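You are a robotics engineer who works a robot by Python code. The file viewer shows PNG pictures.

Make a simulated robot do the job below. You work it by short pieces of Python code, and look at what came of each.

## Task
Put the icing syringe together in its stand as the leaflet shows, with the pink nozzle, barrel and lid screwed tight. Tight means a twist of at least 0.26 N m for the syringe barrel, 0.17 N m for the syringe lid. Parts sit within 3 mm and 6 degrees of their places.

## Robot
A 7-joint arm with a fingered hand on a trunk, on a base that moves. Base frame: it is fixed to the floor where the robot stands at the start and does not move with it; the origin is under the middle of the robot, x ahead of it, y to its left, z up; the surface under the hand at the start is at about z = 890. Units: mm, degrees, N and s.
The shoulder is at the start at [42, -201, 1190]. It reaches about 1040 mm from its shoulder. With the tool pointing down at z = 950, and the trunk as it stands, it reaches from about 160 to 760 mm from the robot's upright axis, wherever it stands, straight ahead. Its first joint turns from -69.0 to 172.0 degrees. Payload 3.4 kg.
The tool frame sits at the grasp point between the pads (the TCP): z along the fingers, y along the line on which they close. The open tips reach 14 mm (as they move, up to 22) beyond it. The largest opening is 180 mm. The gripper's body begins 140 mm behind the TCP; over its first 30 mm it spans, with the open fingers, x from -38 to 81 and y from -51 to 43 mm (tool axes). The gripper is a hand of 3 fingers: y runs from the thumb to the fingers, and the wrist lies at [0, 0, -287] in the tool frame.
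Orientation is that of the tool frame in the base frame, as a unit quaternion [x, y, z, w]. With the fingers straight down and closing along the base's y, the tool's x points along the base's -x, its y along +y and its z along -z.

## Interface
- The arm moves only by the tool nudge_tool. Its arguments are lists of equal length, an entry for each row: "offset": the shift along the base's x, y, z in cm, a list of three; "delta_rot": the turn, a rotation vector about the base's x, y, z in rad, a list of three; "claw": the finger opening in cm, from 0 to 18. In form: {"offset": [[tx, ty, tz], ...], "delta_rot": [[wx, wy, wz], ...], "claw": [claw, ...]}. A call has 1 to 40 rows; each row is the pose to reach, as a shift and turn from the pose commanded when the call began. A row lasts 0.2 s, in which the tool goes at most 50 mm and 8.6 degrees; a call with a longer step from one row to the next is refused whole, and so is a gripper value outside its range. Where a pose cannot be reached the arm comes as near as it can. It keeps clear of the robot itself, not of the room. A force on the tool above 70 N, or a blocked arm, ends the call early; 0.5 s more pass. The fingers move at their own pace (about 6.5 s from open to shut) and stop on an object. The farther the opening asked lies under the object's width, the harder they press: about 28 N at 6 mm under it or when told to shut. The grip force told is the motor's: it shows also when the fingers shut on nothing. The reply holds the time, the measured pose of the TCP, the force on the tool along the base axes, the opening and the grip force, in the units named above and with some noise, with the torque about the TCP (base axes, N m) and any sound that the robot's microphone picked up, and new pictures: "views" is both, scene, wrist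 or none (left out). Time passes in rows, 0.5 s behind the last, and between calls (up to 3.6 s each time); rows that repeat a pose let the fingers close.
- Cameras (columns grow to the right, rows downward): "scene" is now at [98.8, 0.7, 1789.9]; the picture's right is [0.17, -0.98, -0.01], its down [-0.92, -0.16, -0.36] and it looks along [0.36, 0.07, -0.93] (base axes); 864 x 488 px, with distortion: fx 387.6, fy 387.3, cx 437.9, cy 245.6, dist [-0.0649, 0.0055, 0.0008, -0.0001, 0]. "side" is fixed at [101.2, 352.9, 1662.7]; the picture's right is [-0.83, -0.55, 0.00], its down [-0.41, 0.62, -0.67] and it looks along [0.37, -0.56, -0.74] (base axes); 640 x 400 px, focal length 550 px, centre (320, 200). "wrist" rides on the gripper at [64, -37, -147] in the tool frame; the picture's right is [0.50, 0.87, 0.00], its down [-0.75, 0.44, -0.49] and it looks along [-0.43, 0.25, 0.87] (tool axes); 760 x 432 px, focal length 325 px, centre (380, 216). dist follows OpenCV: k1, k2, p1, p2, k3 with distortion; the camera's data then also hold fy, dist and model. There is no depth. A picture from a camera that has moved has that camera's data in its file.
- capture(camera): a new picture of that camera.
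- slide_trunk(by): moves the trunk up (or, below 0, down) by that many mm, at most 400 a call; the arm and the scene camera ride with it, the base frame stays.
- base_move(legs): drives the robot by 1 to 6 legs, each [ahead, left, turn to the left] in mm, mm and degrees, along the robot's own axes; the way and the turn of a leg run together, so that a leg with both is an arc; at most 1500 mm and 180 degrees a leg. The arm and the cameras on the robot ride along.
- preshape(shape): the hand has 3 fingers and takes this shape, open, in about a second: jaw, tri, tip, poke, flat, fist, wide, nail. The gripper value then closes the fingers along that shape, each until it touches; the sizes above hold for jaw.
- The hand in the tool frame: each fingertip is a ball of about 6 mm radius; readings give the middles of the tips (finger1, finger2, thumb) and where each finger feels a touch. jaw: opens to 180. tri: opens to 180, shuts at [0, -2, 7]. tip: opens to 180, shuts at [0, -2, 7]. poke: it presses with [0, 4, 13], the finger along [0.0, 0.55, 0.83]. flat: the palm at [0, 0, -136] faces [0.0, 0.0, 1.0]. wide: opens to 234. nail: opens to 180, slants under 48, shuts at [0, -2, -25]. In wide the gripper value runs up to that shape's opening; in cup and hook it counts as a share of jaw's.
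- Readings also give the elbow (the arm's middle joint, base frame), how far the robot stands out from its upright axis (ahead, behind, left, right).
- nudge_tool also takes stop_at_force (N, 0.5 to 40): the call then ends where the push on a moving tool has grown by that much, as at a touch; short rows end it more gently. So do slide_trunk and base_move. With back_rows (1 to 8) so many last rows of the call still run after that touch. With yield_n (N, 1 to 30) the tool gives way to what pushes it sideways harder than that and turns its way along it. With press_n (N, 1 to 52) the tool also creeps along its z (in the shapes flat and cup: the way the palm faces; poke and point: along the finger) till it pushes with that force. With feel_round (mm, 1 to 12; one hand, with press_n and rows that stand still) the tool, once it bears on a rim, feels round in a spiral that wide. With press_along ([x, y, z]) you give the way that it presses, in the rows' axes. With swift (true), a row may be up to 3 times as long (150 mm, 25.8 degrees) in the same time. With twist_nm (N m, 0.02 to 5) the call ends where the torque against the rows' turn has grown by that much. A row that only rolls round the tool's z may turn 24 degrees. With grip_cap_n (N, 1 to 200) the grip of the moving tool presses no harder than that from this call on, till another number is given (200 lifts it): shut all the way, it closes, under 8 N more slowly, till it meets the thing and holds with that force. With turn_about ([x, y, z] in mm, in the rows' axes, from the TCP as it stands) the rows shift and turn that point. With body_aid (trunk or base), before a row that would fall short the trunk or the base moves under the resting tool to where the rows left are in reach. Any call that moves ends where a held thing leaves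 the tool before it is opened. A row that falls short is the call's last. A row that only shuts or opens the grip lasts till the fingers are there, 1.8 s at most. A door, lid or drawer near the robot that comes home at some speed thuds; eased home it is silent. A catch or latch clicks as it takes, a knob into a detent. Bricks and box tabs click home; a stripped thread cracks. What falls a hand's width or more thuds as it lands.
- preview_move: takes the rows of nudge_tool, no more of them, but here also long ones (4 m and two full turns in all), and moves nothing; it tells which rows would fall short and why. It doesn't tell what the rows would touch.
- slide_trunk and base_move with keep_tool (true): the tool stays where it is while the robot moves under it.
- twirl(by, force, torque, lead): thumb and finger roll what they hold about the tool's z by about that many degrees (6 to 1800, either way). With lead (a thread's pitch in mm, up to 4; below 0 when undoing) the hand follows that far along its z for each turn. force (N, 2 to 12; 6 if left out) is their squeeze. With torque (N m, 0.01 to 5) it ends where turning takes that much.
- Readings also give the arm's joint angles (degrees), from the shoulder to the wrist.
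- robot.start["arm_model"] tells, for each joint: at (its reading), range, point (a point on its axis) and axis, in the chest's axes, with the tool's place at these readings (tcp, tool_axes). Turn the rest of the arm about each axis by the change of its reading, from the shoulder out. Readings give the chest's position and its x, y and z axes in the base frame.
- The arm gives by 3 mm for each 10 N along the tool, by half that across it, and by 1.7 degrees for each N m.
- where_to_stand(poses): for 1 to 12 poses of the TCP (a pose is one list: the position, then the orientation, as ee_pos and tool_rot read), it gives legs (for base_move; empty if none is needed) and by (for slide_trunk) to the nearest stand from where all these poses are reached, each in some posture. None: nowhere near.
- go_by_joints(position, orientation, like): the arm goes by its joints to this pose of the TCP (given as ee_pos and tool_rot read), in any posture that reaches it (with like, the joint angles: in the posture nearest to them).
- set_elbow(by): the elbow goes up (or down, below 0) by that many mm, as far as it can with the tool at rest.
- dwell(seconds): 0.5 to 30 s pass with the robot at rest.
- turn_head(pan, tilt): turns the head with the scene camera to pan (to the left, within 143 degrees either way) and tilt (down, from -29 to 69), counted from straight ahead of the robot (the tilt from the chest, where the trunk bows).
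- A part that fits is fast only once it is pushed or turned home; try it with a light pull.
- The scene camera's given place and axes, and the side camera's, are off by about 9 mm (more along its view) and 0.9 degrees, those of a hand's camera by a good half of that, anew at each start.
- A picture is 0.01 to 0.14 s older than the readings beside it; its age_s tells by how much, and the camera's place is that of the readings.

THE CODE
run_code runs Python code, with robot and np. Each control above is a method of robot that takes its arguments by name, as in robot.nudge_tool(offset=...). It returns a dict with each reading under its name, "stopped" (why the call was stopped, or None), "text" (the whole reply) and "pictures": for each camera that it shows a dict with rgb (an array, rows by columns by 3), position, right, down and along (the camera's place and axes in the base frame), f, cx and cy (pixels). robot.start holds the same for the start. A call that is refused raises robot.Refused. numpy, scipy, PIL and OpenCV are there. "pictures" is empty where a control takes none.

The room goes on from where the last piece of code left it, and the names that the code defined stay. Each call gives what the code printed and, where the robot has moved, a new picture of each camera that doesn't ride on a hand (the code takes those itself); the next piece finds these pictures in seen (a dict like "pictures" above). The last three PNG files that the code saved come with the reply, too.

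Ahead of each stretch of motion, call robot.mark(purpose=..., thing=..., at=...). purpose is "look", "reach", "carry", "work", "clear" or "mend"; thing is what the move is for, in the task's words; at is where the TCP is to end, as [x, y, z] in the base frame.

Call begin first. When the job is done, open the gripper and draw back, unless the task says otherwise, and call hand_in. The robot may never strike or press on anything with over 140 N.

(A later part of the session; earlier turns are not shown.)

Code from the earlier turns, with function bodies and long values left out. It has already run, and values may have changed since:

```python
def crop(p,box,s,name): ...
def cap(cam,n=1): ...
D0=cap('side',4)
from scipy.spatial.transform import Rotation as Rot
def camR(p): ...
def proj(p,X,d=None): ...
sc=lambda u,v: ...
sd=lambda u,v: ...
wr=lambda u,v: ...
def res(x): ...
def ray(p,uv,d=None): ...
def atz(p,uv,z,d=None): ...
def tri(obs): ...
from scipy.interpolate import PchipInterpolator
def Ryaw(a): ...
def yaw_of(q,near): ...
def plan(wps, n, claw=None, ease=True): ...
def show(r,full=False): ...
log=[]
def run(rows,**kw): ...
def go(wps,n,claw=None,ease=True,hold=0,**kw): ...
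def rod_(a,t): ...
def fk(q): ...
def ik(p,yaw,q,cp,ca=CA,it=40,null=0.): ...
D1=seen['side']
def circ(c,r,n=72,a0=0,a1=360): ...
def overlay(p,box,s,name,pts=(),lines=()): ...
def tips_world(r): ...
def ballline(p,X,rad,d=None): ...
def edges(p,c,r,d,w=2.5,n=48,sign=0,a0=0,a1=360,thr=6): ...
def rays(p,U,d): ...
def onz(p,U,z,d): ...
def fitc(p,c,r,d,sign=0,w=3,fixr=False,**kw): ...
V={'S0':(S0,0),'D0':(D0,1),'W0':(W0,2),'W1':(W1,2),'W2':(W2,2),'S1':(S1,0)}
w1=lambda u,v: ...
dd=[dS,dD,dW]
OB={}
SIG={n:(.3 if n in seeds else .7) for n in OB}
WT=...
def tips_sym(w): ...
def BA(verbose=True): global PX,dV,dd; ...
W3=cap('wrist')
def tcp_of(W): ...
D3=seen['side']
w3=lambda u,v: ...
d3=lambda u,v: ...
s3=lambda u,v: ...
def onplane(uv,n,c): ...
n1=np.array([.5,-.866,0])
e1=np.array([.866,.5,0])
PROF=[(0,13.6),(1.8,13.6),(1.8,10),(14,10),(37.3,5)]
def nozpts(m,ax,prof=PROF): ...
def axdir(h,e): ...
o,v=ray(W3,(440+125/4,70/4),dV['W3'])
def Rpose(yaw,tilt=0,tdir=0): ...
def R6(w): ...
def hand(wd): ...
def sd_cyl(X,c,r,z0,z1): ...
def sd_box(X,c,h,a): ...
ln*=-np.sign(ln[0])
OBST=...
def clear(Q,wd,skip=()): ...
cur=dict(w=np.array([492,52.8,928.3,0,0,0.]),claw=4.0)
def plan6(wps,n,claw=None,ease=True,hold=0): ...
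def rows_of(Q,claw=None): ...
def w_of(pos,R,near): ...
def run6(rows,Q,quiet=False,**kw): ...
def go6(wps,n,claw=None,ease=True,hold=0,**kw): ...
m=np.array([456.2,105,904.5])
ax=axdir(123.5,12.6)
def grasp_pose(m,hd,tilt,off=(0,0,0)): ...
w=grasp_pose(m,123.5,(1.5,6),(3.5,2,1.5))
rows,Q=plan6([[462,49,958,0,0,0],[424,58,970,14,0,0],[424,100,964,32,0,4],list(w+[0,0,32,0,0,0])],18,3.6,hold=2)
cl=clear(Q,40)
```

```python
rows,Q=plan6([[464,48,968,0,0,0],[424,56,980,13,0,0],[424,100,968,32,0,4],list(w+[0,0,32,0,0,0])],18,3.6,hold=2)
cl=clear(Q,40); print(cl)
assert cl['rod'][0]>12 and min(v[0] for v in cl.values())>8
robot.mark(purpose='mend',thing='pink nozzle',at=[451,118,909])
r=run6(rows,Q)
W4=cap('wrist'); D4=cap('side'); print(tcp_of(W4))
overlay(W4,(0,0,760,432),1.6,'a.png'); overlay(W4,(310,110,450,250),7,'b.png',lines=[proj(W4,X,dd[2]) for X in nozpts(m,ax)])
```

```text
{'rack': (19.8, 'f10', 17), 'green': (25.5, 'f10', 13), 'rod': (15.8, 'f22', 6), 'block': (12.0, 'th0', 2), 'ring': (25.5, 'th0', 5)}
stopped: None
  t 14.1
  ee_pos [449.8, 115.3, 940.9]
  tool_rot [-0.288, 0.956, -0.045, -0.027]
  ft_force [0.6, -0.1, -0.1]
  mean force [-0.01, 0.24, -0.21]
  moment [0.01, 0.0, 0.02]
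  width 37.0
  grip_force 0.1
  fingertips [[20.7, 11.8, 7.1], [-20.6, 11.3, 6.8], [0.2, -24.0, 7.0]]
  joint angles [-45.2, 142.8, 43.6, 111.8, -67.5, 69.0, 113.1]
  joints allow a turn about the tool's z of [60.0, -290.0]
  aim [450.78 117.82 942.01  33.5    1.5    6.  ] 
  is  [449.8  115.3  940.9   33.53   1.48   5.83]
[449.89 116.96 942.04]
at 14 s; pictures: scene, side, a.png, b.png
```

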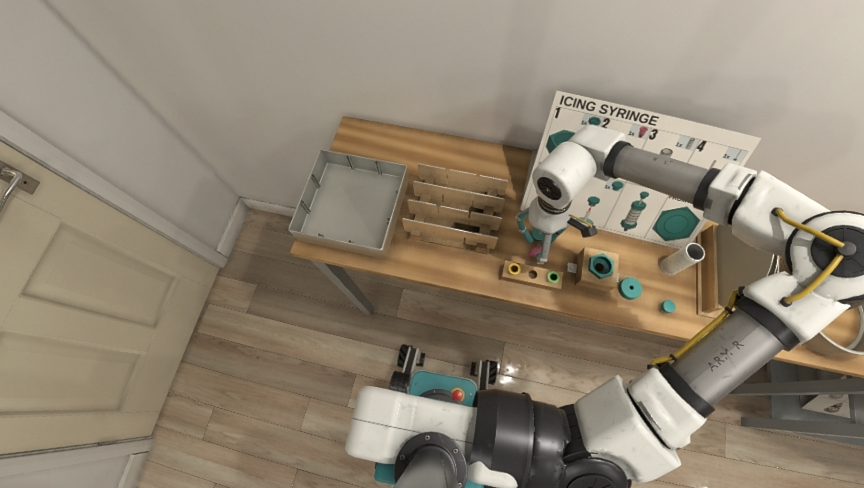

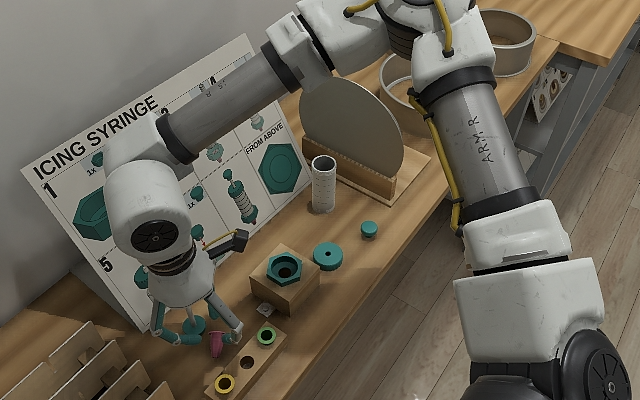

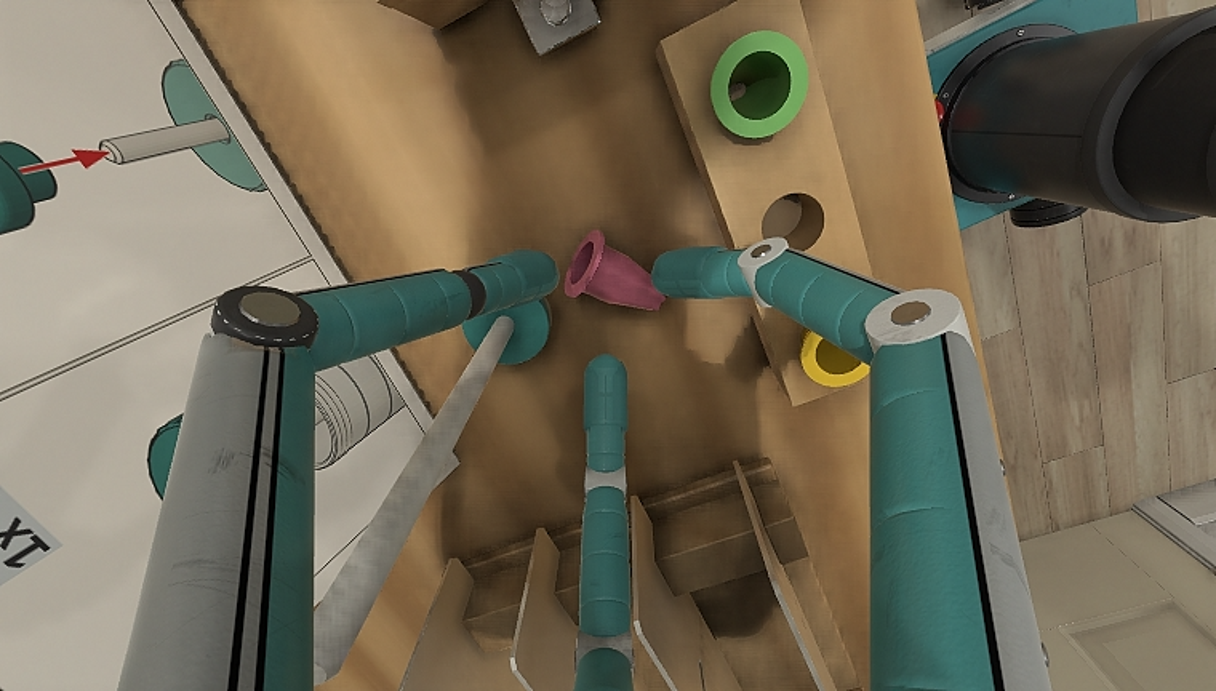

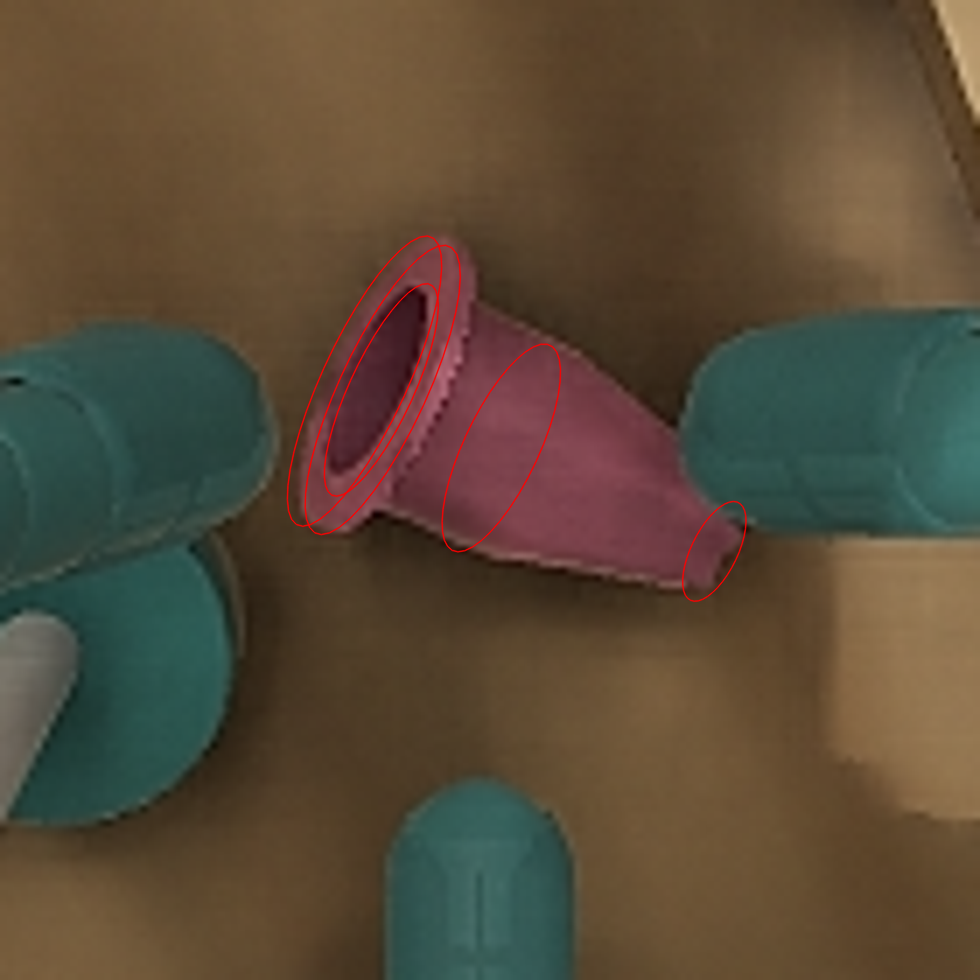

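```python
V['W4']=(W4,2)
f=fitc(W4,PX['green'],8.7,dd[2],1,w=4); print(f[:2],f[3]); OB['green']['W4']=proj(W4,f[0],dd[2])[0]
f=fitc(W4,PX['yel'],8.7,dd[2],1,w=4,a0=-30,a1=120,fixr=True); print(f[:2],f[3]); OB['yel']['W4']=proj(W4,f[0],dd[2])[0]
f=fitc(W4,PX['hole'],10.35,dd[2],1,w=4,a0=140,a1=300,fixr=True); print(f[:2],f[3]); OB['hole']['W4']=proj(W4,f[0],dd[2])[0]
OB['rk1']['W4']=wr(662,41); OB['rk2']['W4']=wr(793,406)
OB['pis']={}; SIG['pis']=.5
for k in ['W1','W2','W3','D0']:
    f=fitc(V[k][0],[496.3,113.4,902],17.6,dV[k],w=2); OB['pis'][k]=proj(V[k][0],f[0],dV[k])[0]
OB['mouth']={'W4':np.array([310+379/7,110+382/7]),'D0':np.array([200+423/24,322+262/24])}; SIG['mouth']=.5
OB['tip']={'W4':np.array([310+712/7,110+538/7]),'D0':np.array([200+375/24,322+845/24]),'W3':np.array([460+84.5,125+35.5])}; SIG['tip']=.8
BA()
def true_tcp(k):
    p=V[k][0]; e=dV[k]-dd[2]; Rc=camR(p).T@Rot.from_rotvec(e[3:]).as_matrix(); c=p['position']+e[:3]@camR(p); Rt=Rc@camR(WT); return w_of(c-Rt@WT['position'],Rot.from_matrix(Rt),cur['w'][3])
for k in ['W2','W3','W4']: print(k,true_tcp(k))
a_=PX['tip']-PX['mouth']; print(np.linalg.norm(a_),np.degrees(np.arctan2(a_[1],a_[0])),np.degrees(np.arcsin(a_[2]/np.linalg.norm(a_))))
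PROF=[(0,8.7),(0,13.6),(1.6,13.6),(1.6,10),(13,10),(36,5.7)]
overlay(W4,(310,110,450,250),7,'b.png',lines=[proj(W4,X,dV['W4']) for X in nozpts(PX['mouth'],a_,PROF)])
overlay(D4,(140,280,280,400),8,'c.png',lines=[ballline(D4,X,6,dV['D0']) for X in true_tcp('W4')[:3]+R6(true_tcp('W4')).apply(tips_sym(36.5))])
```

```text
(array([381.05,  77.49, 931.43]), np.float64(8.770324800243134)) 0.038624123847137426
(array([384.58, 167.88, 931.42]), 8.7) 0.06768618115983305
(array([382.76, 122.65, 919.27]), 10.35) 0.09937281163824352
cost 52.391318062808296 117
[[-1.04  5.53  5.88 -0.72 -0.5  -0.32]
 [-3.44  4.57 -4.07 -0.22  0.09 -0.18]
 [ 1.6   0.66 -2.13 -0.11 -0.2   0.38]]
noz [491.85  50.76 926.97] [1.01 0.76 2.42]
ring [422.7  -26.25 949.24] [0.95 0.74 2.29]
bar [ 470.85 -211.36 1001.17] [1.08 0.77 2.13]
yel [384.29 166.89 932.32] [0.85 0.93 2.19]
green [380.74  76.19 932.2 ] [0.82 0.74 2.18]
hole [382.53 121.53 920.12] [0.83 0.83 2.21]
lid [ 396.8  -113.85  906.59] [1.03 0.78 2.3 ]
rod [ 495.82  113.34 1044.77] [1.09 1.07 2.11]
knob [ 366.57 -200.47  909.5 ] [1.2  0.94 2.54]
bFL [464.62  12.42 937.2 ] [1.05 0.71 2.85]
bFR [460.23 -67.31 940.32] [1.19 0.94 2.52]
bNR [380.64 -63.81 938.92] [1.06 0.92 2.44]
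bNL [383.06  16.02 939.48] [1.93 1.71 4.57]
scrL [423.56  26.23 896.08] [0.91 0.74 2.99]
rk1 [399.86  52.23 917.43] [0.89 0.76 2.62]
rk2 [405.04 188.84 920.03] [0.9  1.2  2.38]
pis [495.49 113.72 902.36] [1.07 0.99 2.57]
mouth [454.84 104.48 906.15] [0.99 0.87 2.79]
tip [435.91 133.41 896.05] [0.93 1.08 2.64]
tips [-0.8   0.03 -0.2  -0.64  1.03  2.13]
W2 [491.72  46.87 987.94  -0.    -0.04  -0.19]
W3 [492.11  53.15 927.93   0.07   0.05  -0.24]
W4 [450.23 116.36 942.18  33.58   1.36   5.84]
36.0122589269762 123.19439541703186 -16.276863518846913
at 14 s; pictures: b.png, c.png
```

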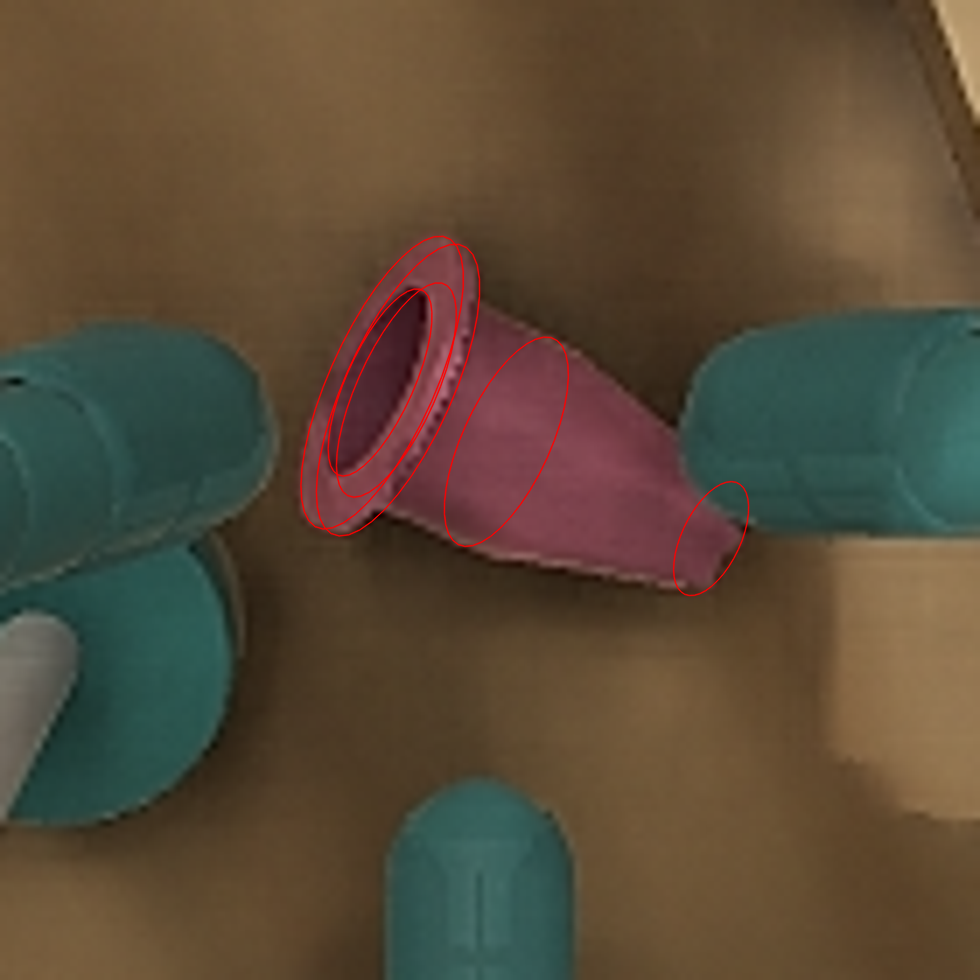

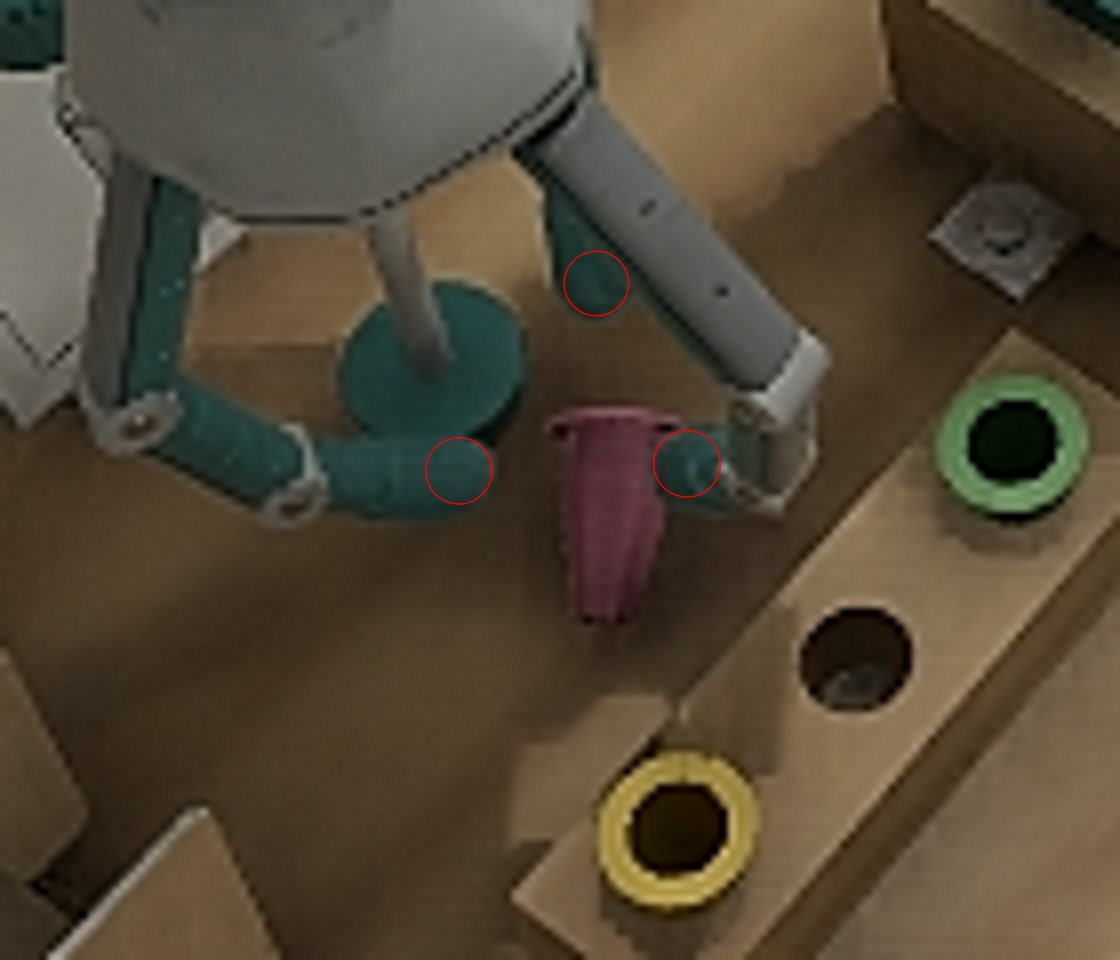

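```python
m=np.array([455,104.5,905.5]); ax=axdir(123.2,13.5)
cur['w'][:3]=true_tcp('W4')[:3]
w=grasp_pose(m,123.5,(1.5,6),(3,2,0.8)); print(w,clear(w,36))
r=go6([w],9,3.6,hold=1,stop_at_force=2.0)
W5=cap('wrist'); D5=cap('side'); print(tcp_of(W5))
V['W5']=(W5,2)
f=fitc(W5,PX['green'],8.7,dd[2],1,w=4); print(f[:2],f[3]); OB['green']['W5']=proj(W5,f[0],dd[2])[0]
BA(False); print(true_tcp('W5'))
overlay(W5,(0,0,760,432),1.6,'a.png'); overlay(W5,(310,120,450,260),7,'b.png',lines=[proj(W5,X,dV['W5']) for X in nozpts(m,ax,PROF)])
overlay(D5,(140,280,280,400),8,'c.png')
```

```text
[449.31 117.73 910.21  33.5    1.5    6.  ] {'rack': (0.5, 'f11', 0), 'green': (24.8, 'f11', 0), 'rod': (8.2, 'body', 0), 'pis': (13.0, 'th0', 0)}
stopped: None
  t 16.5
  ee_pos [450.2, 118.5, 911.0]
  tool_rot [-0.288, 0.956, -0.045, -0.027]
  ft_force [0.2, 0.6, -0.7]
  moment [-0.03, 0.0, 0.0]
  width 37.0
  grip_force 0.0
  fingertips [[20.7, 11.8, 7.1], [-20.6, 11.3, 6.8], [0.2, -24.0, 7.0]]
  joint angles [-47.9, 144.3, 42.1, 111.8, -69.7, 65.4, 114.7]
  joints allow a turn about the tool's z of [60.0, -290.0]
  aim [449.31 117.73 910.21  33.5    1.5    6.  ] 
  is  [450.2  118.5  911.    33.53   1.48   5.83]
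[450.22 118.22 910.24]
(array([380.96,  75.36, 932.2 ]), np.float64(8.740957427047327)) 0.033750400082416476
[450.12 118.7  910.32  33.63   1.49   5.71]
at 17 s; pictures: scene, side, a.png, b.png, c.png
```

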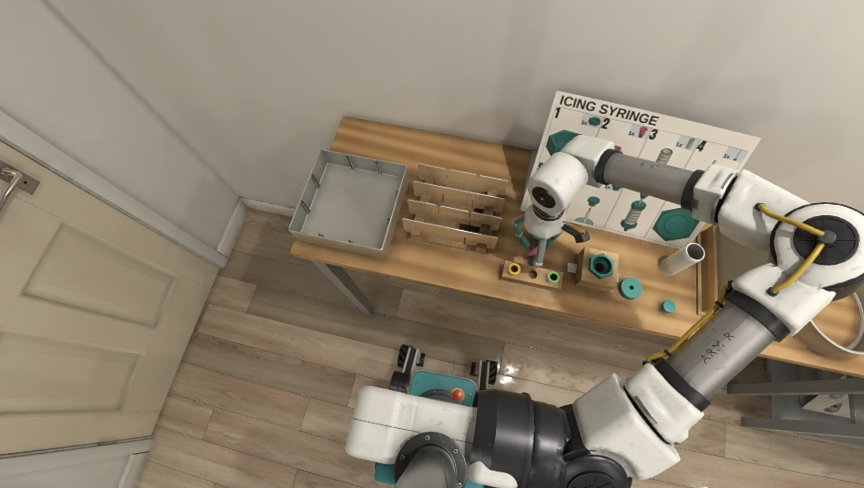

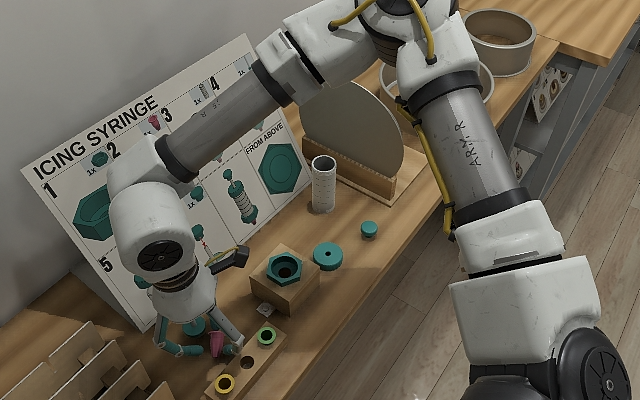

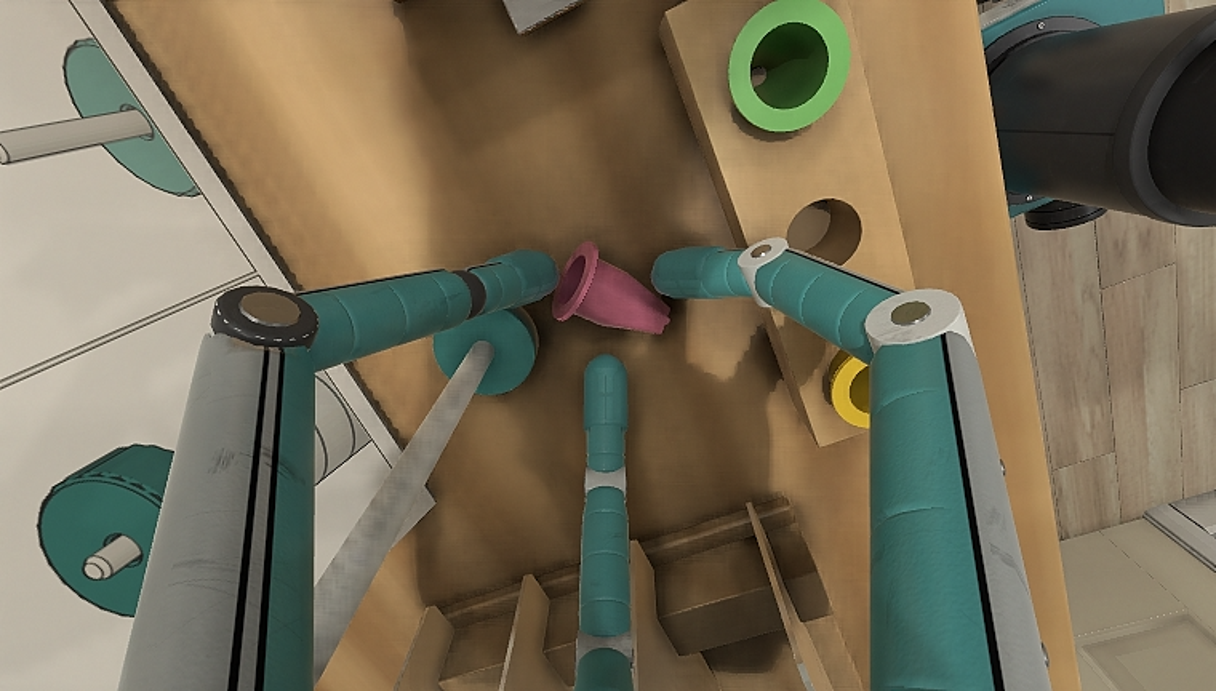

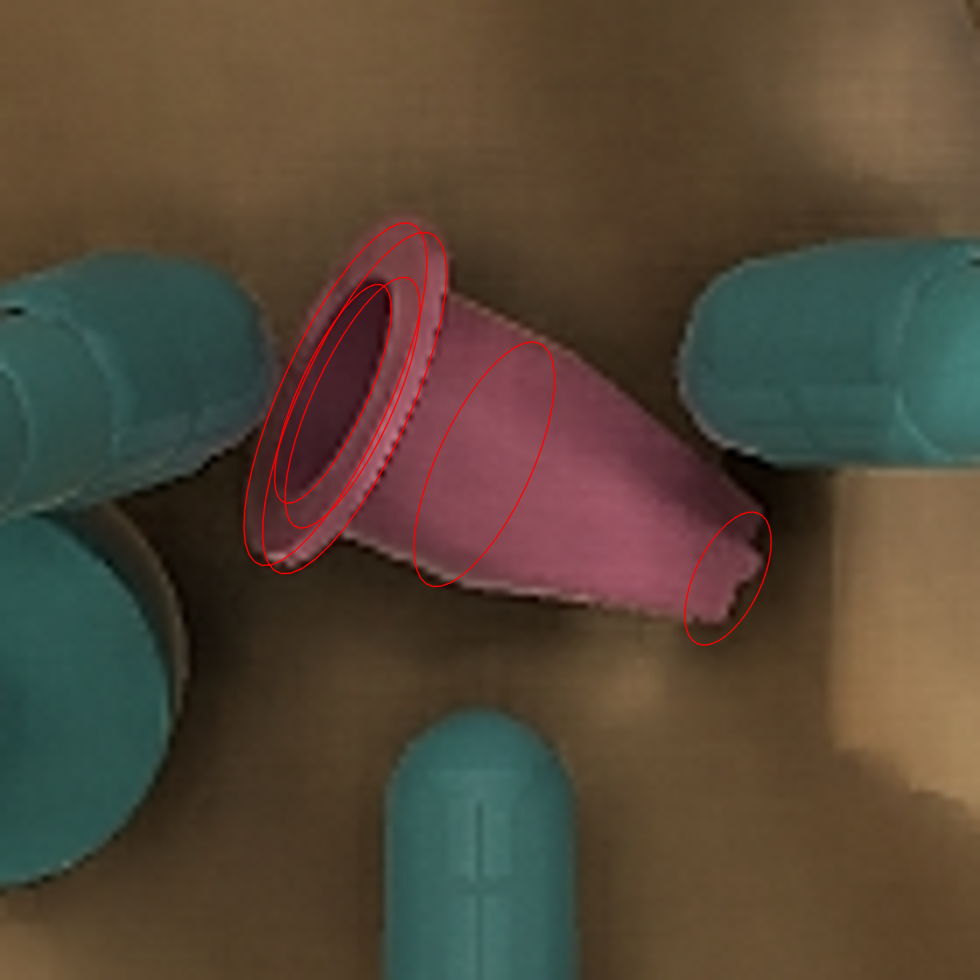

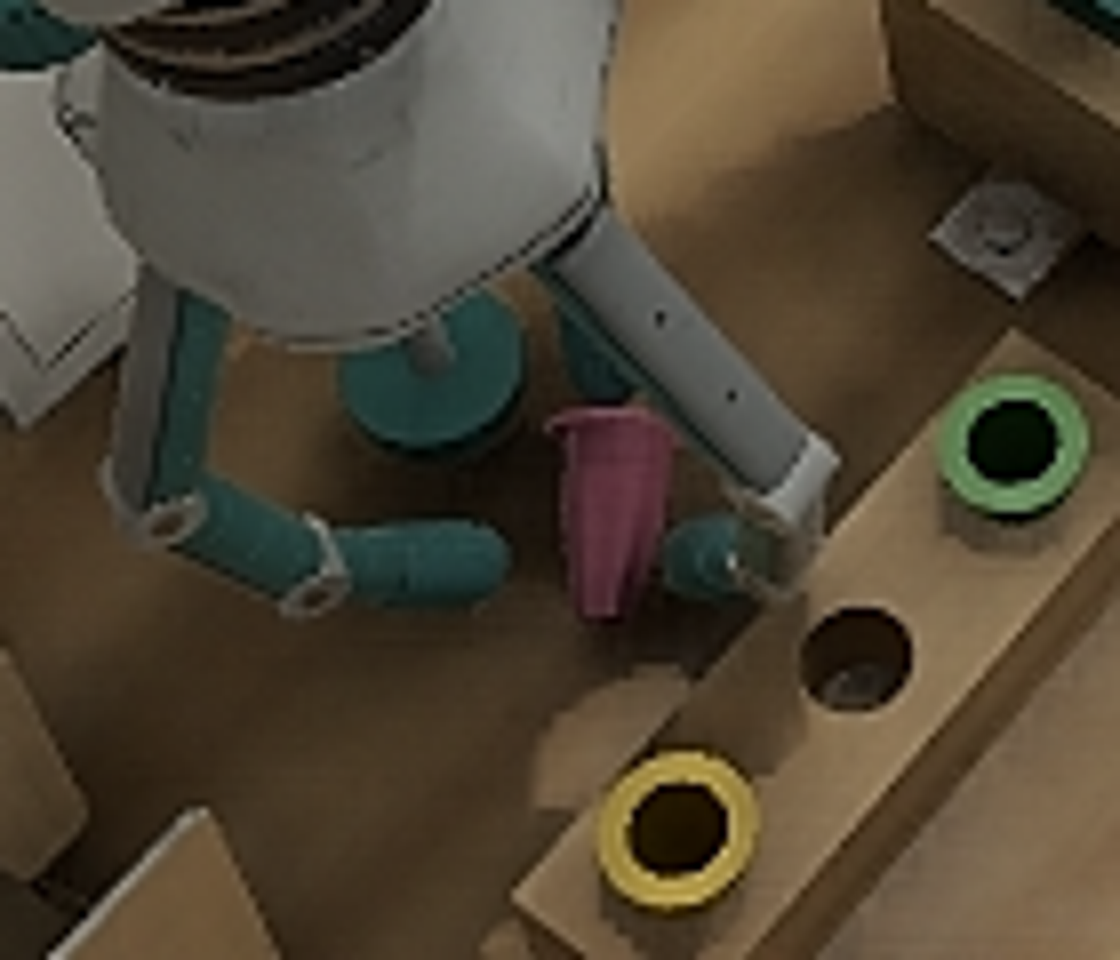

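```python
cur['w'][:3]=true_tcp('W5')[:3]
w=cur['w']+[-3.3,-0.2,-1.3,0,0,0]
r=go6([w],4,[3.2,2.8,2.4,2.0,1.0],ease=False,hold=3,grip_cap_n=5)
W6=cap('wrist'); D6=cap('side'); print(tcp_of(W6))
overlay(W6,(310,120,450,260),7,'b.png')
overlay(D6,(140,280,280,400),8,'c.png')
```

```text
stopped: None
  t 18.7
  ee_pos [443.6, 116.7, 908.9]
  tool_rot [-0.288, 0.956, -0.045, -0.027]
  ft_force [0.9, 0.0, 0.6]
  mean force [-0.28, 0.21, 0.0]
  moment [0.04, 0.0, 0.02]
  width 24.9
  grip_force 4.9
  fingertips [[12.8, 8.0, 5.6], [-12.8, 7.3, 6.2], [0.7, -17.0, 5.4]]
  touch [[9.0, 5.8, 7.0], [-9.3, 6.5, 7.2], [-0.4, -12.1, 7.5]]
  joint angles [-47.7, 144.1, 41.8, 112.7, -70.0, 65.1, 115.3]
  joints allow a turn about the tool's z of [60.0, -290.0]
  aim [446.82 118.5  909.02  33.5    1.5    6.  ] 
  is  [443.6  116.7  908.9   33.53   1.48   5.83]
[444.06 116.87 909.63]
at 19 s; pictures: scene, side, b.png, c.png
```

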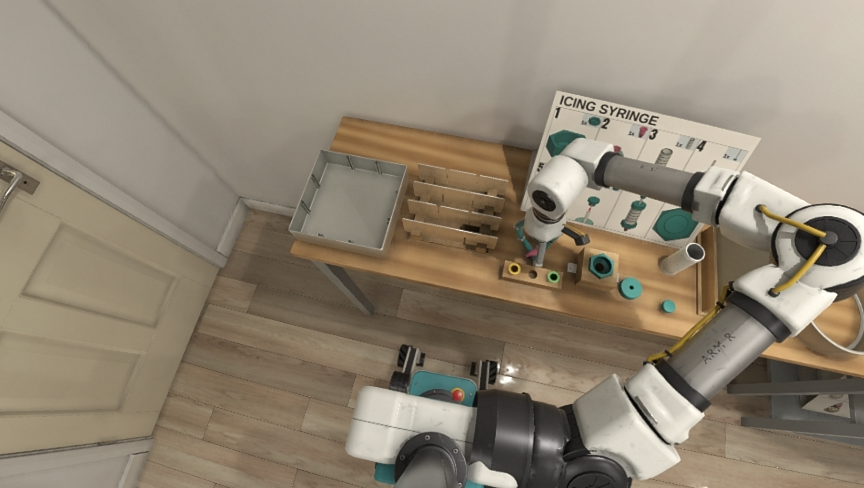

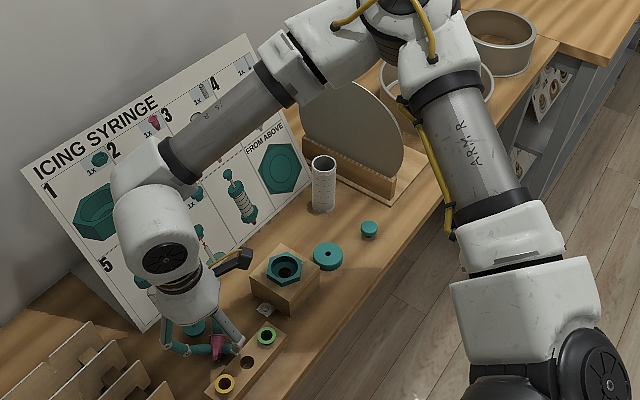

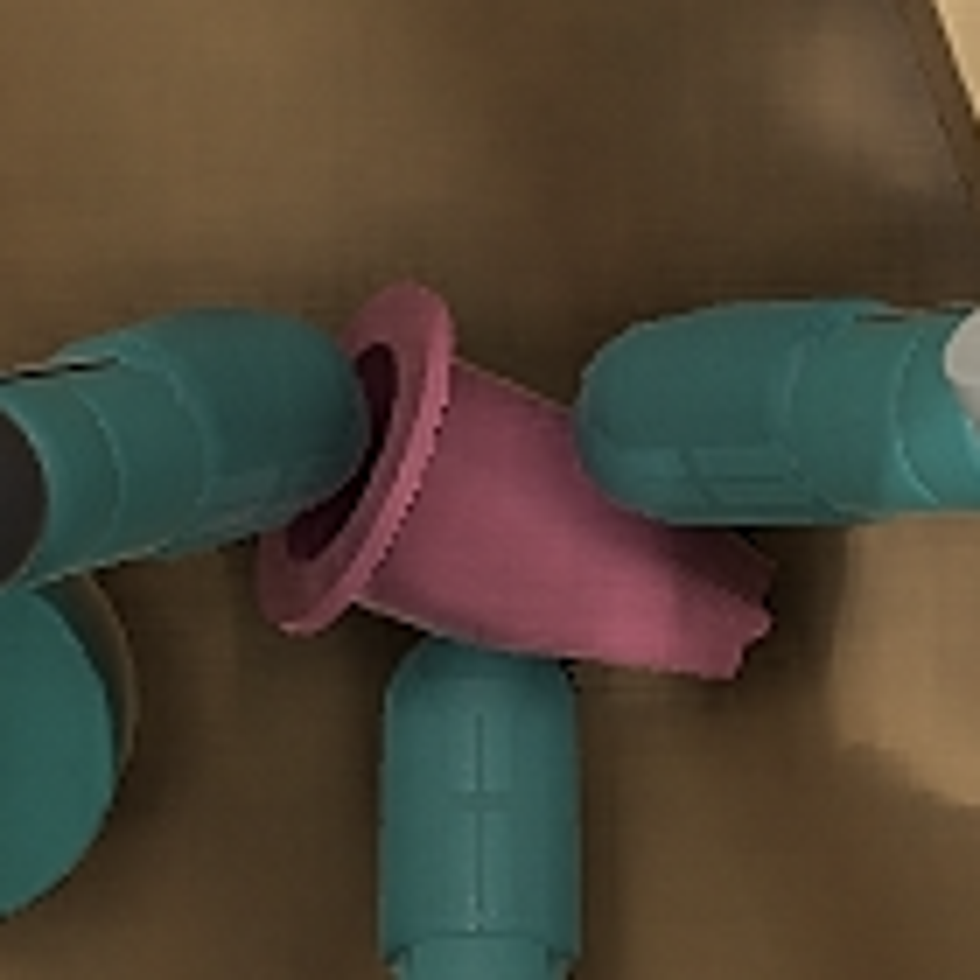

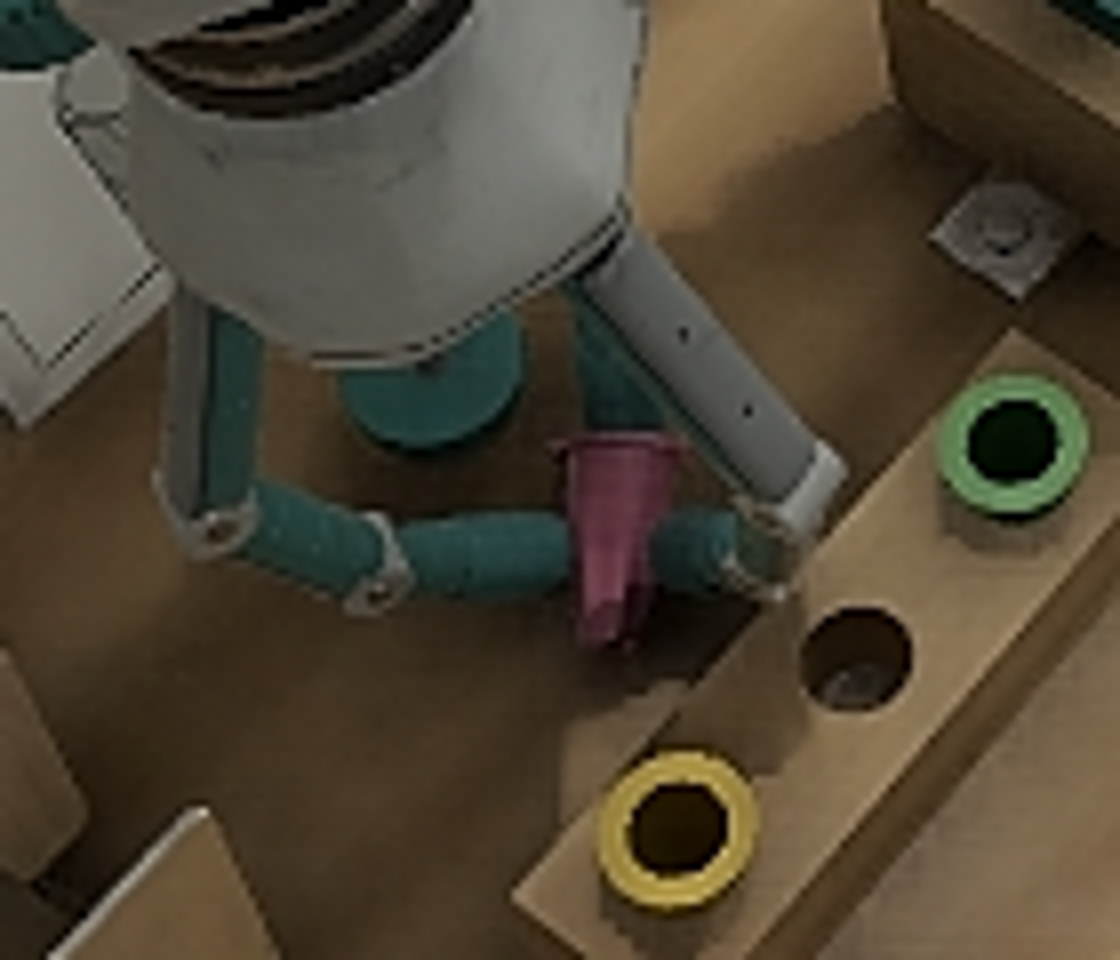

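```python
cur['w'][:3]=[445.8,117.8,909.2]   # commanded pose, by the mean of the readings so far
tl=28*np.array([np.cos(np.radians(208)),np.sin(np.radians(208))])
wr_=[PX['ring'][0]+11,PX['ring'][1]+6,985,118,*tl]
rows,Q=plan6([[444,116,935,33.5,1,6],[432,90,985,42,-2,3],[428,25,1000,72,-12,-5],wr_],22,1.0,hold=1)
cl=clear(Q,22); print(cl); pv=robot.preview_move(**rows)['text']; print(pv)
assert cl['rod'][0]>8 and 'every row' in pv
robot.mark(purpose='carry',thing='pink nozzle',at=[434,-20,963])
r=run6(rows,Q)
W7=cap('wrist'); D7=cap('side'); print(tcp_of(W7))
overlay(W7,(0,0,760,432),1.6,'a.png'); overlay(W7,(300,100,480,280),6,'b.png')
overlay(D7,(230,190,350,310),9,'c.png')
```

```text
{'rack': (3.6, 'f11', 0), 'green': (26.6, 'f11', 0), 'rod': (11.3, 'body', 0), 'pis': (17.5, 'th0', 0), 'block': (29.8, 'f10', 21), 'ring': (19.9, 'f10', 21)}
every row is in reach
fingertips at the last pose, as now bent (base frame): [[436.0, -34.0, 975.0], [423.0, -11.0, 975.0], [449.0, -13.0, 987.0]]
stopped: None
  t 23.8
  ee_pos [433.3, -22.4, 983.9]
  tool_rot [0.832, -0.5, 0.123, -0.207]
  ft_force [-0.2, -1.0, 1.0]
  moment [-0.01, 0.0, 0.0]
  width 24.4
  grip_force 5.5
  fingertips [[12.8, 8.0, 5.6], [-12.8, 7.3, 6.2], [0.0, -16.2, 5.5]]
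  touch [[9.5, 7.4, 7.5], [-9.6, 6.9, 6.8], [-0.2, -11.6, 7.8]]
  joint angles [-25.3, 83.2, 42.8, 129.1, -90.2, 76.3, 7.6]
  joints allow a turn about the tool's z of [160.0, -180.0]
  aim [433.94 -20.35 985.   118.   -24.72 -13.15] 
  is  [433.3  -22.4  983.9  117.99 -24.54 -13.2 ]
[432.8  -21.88 983.98]
at 24 s; pictures: scene, side, a.png, b.png, c.png
```

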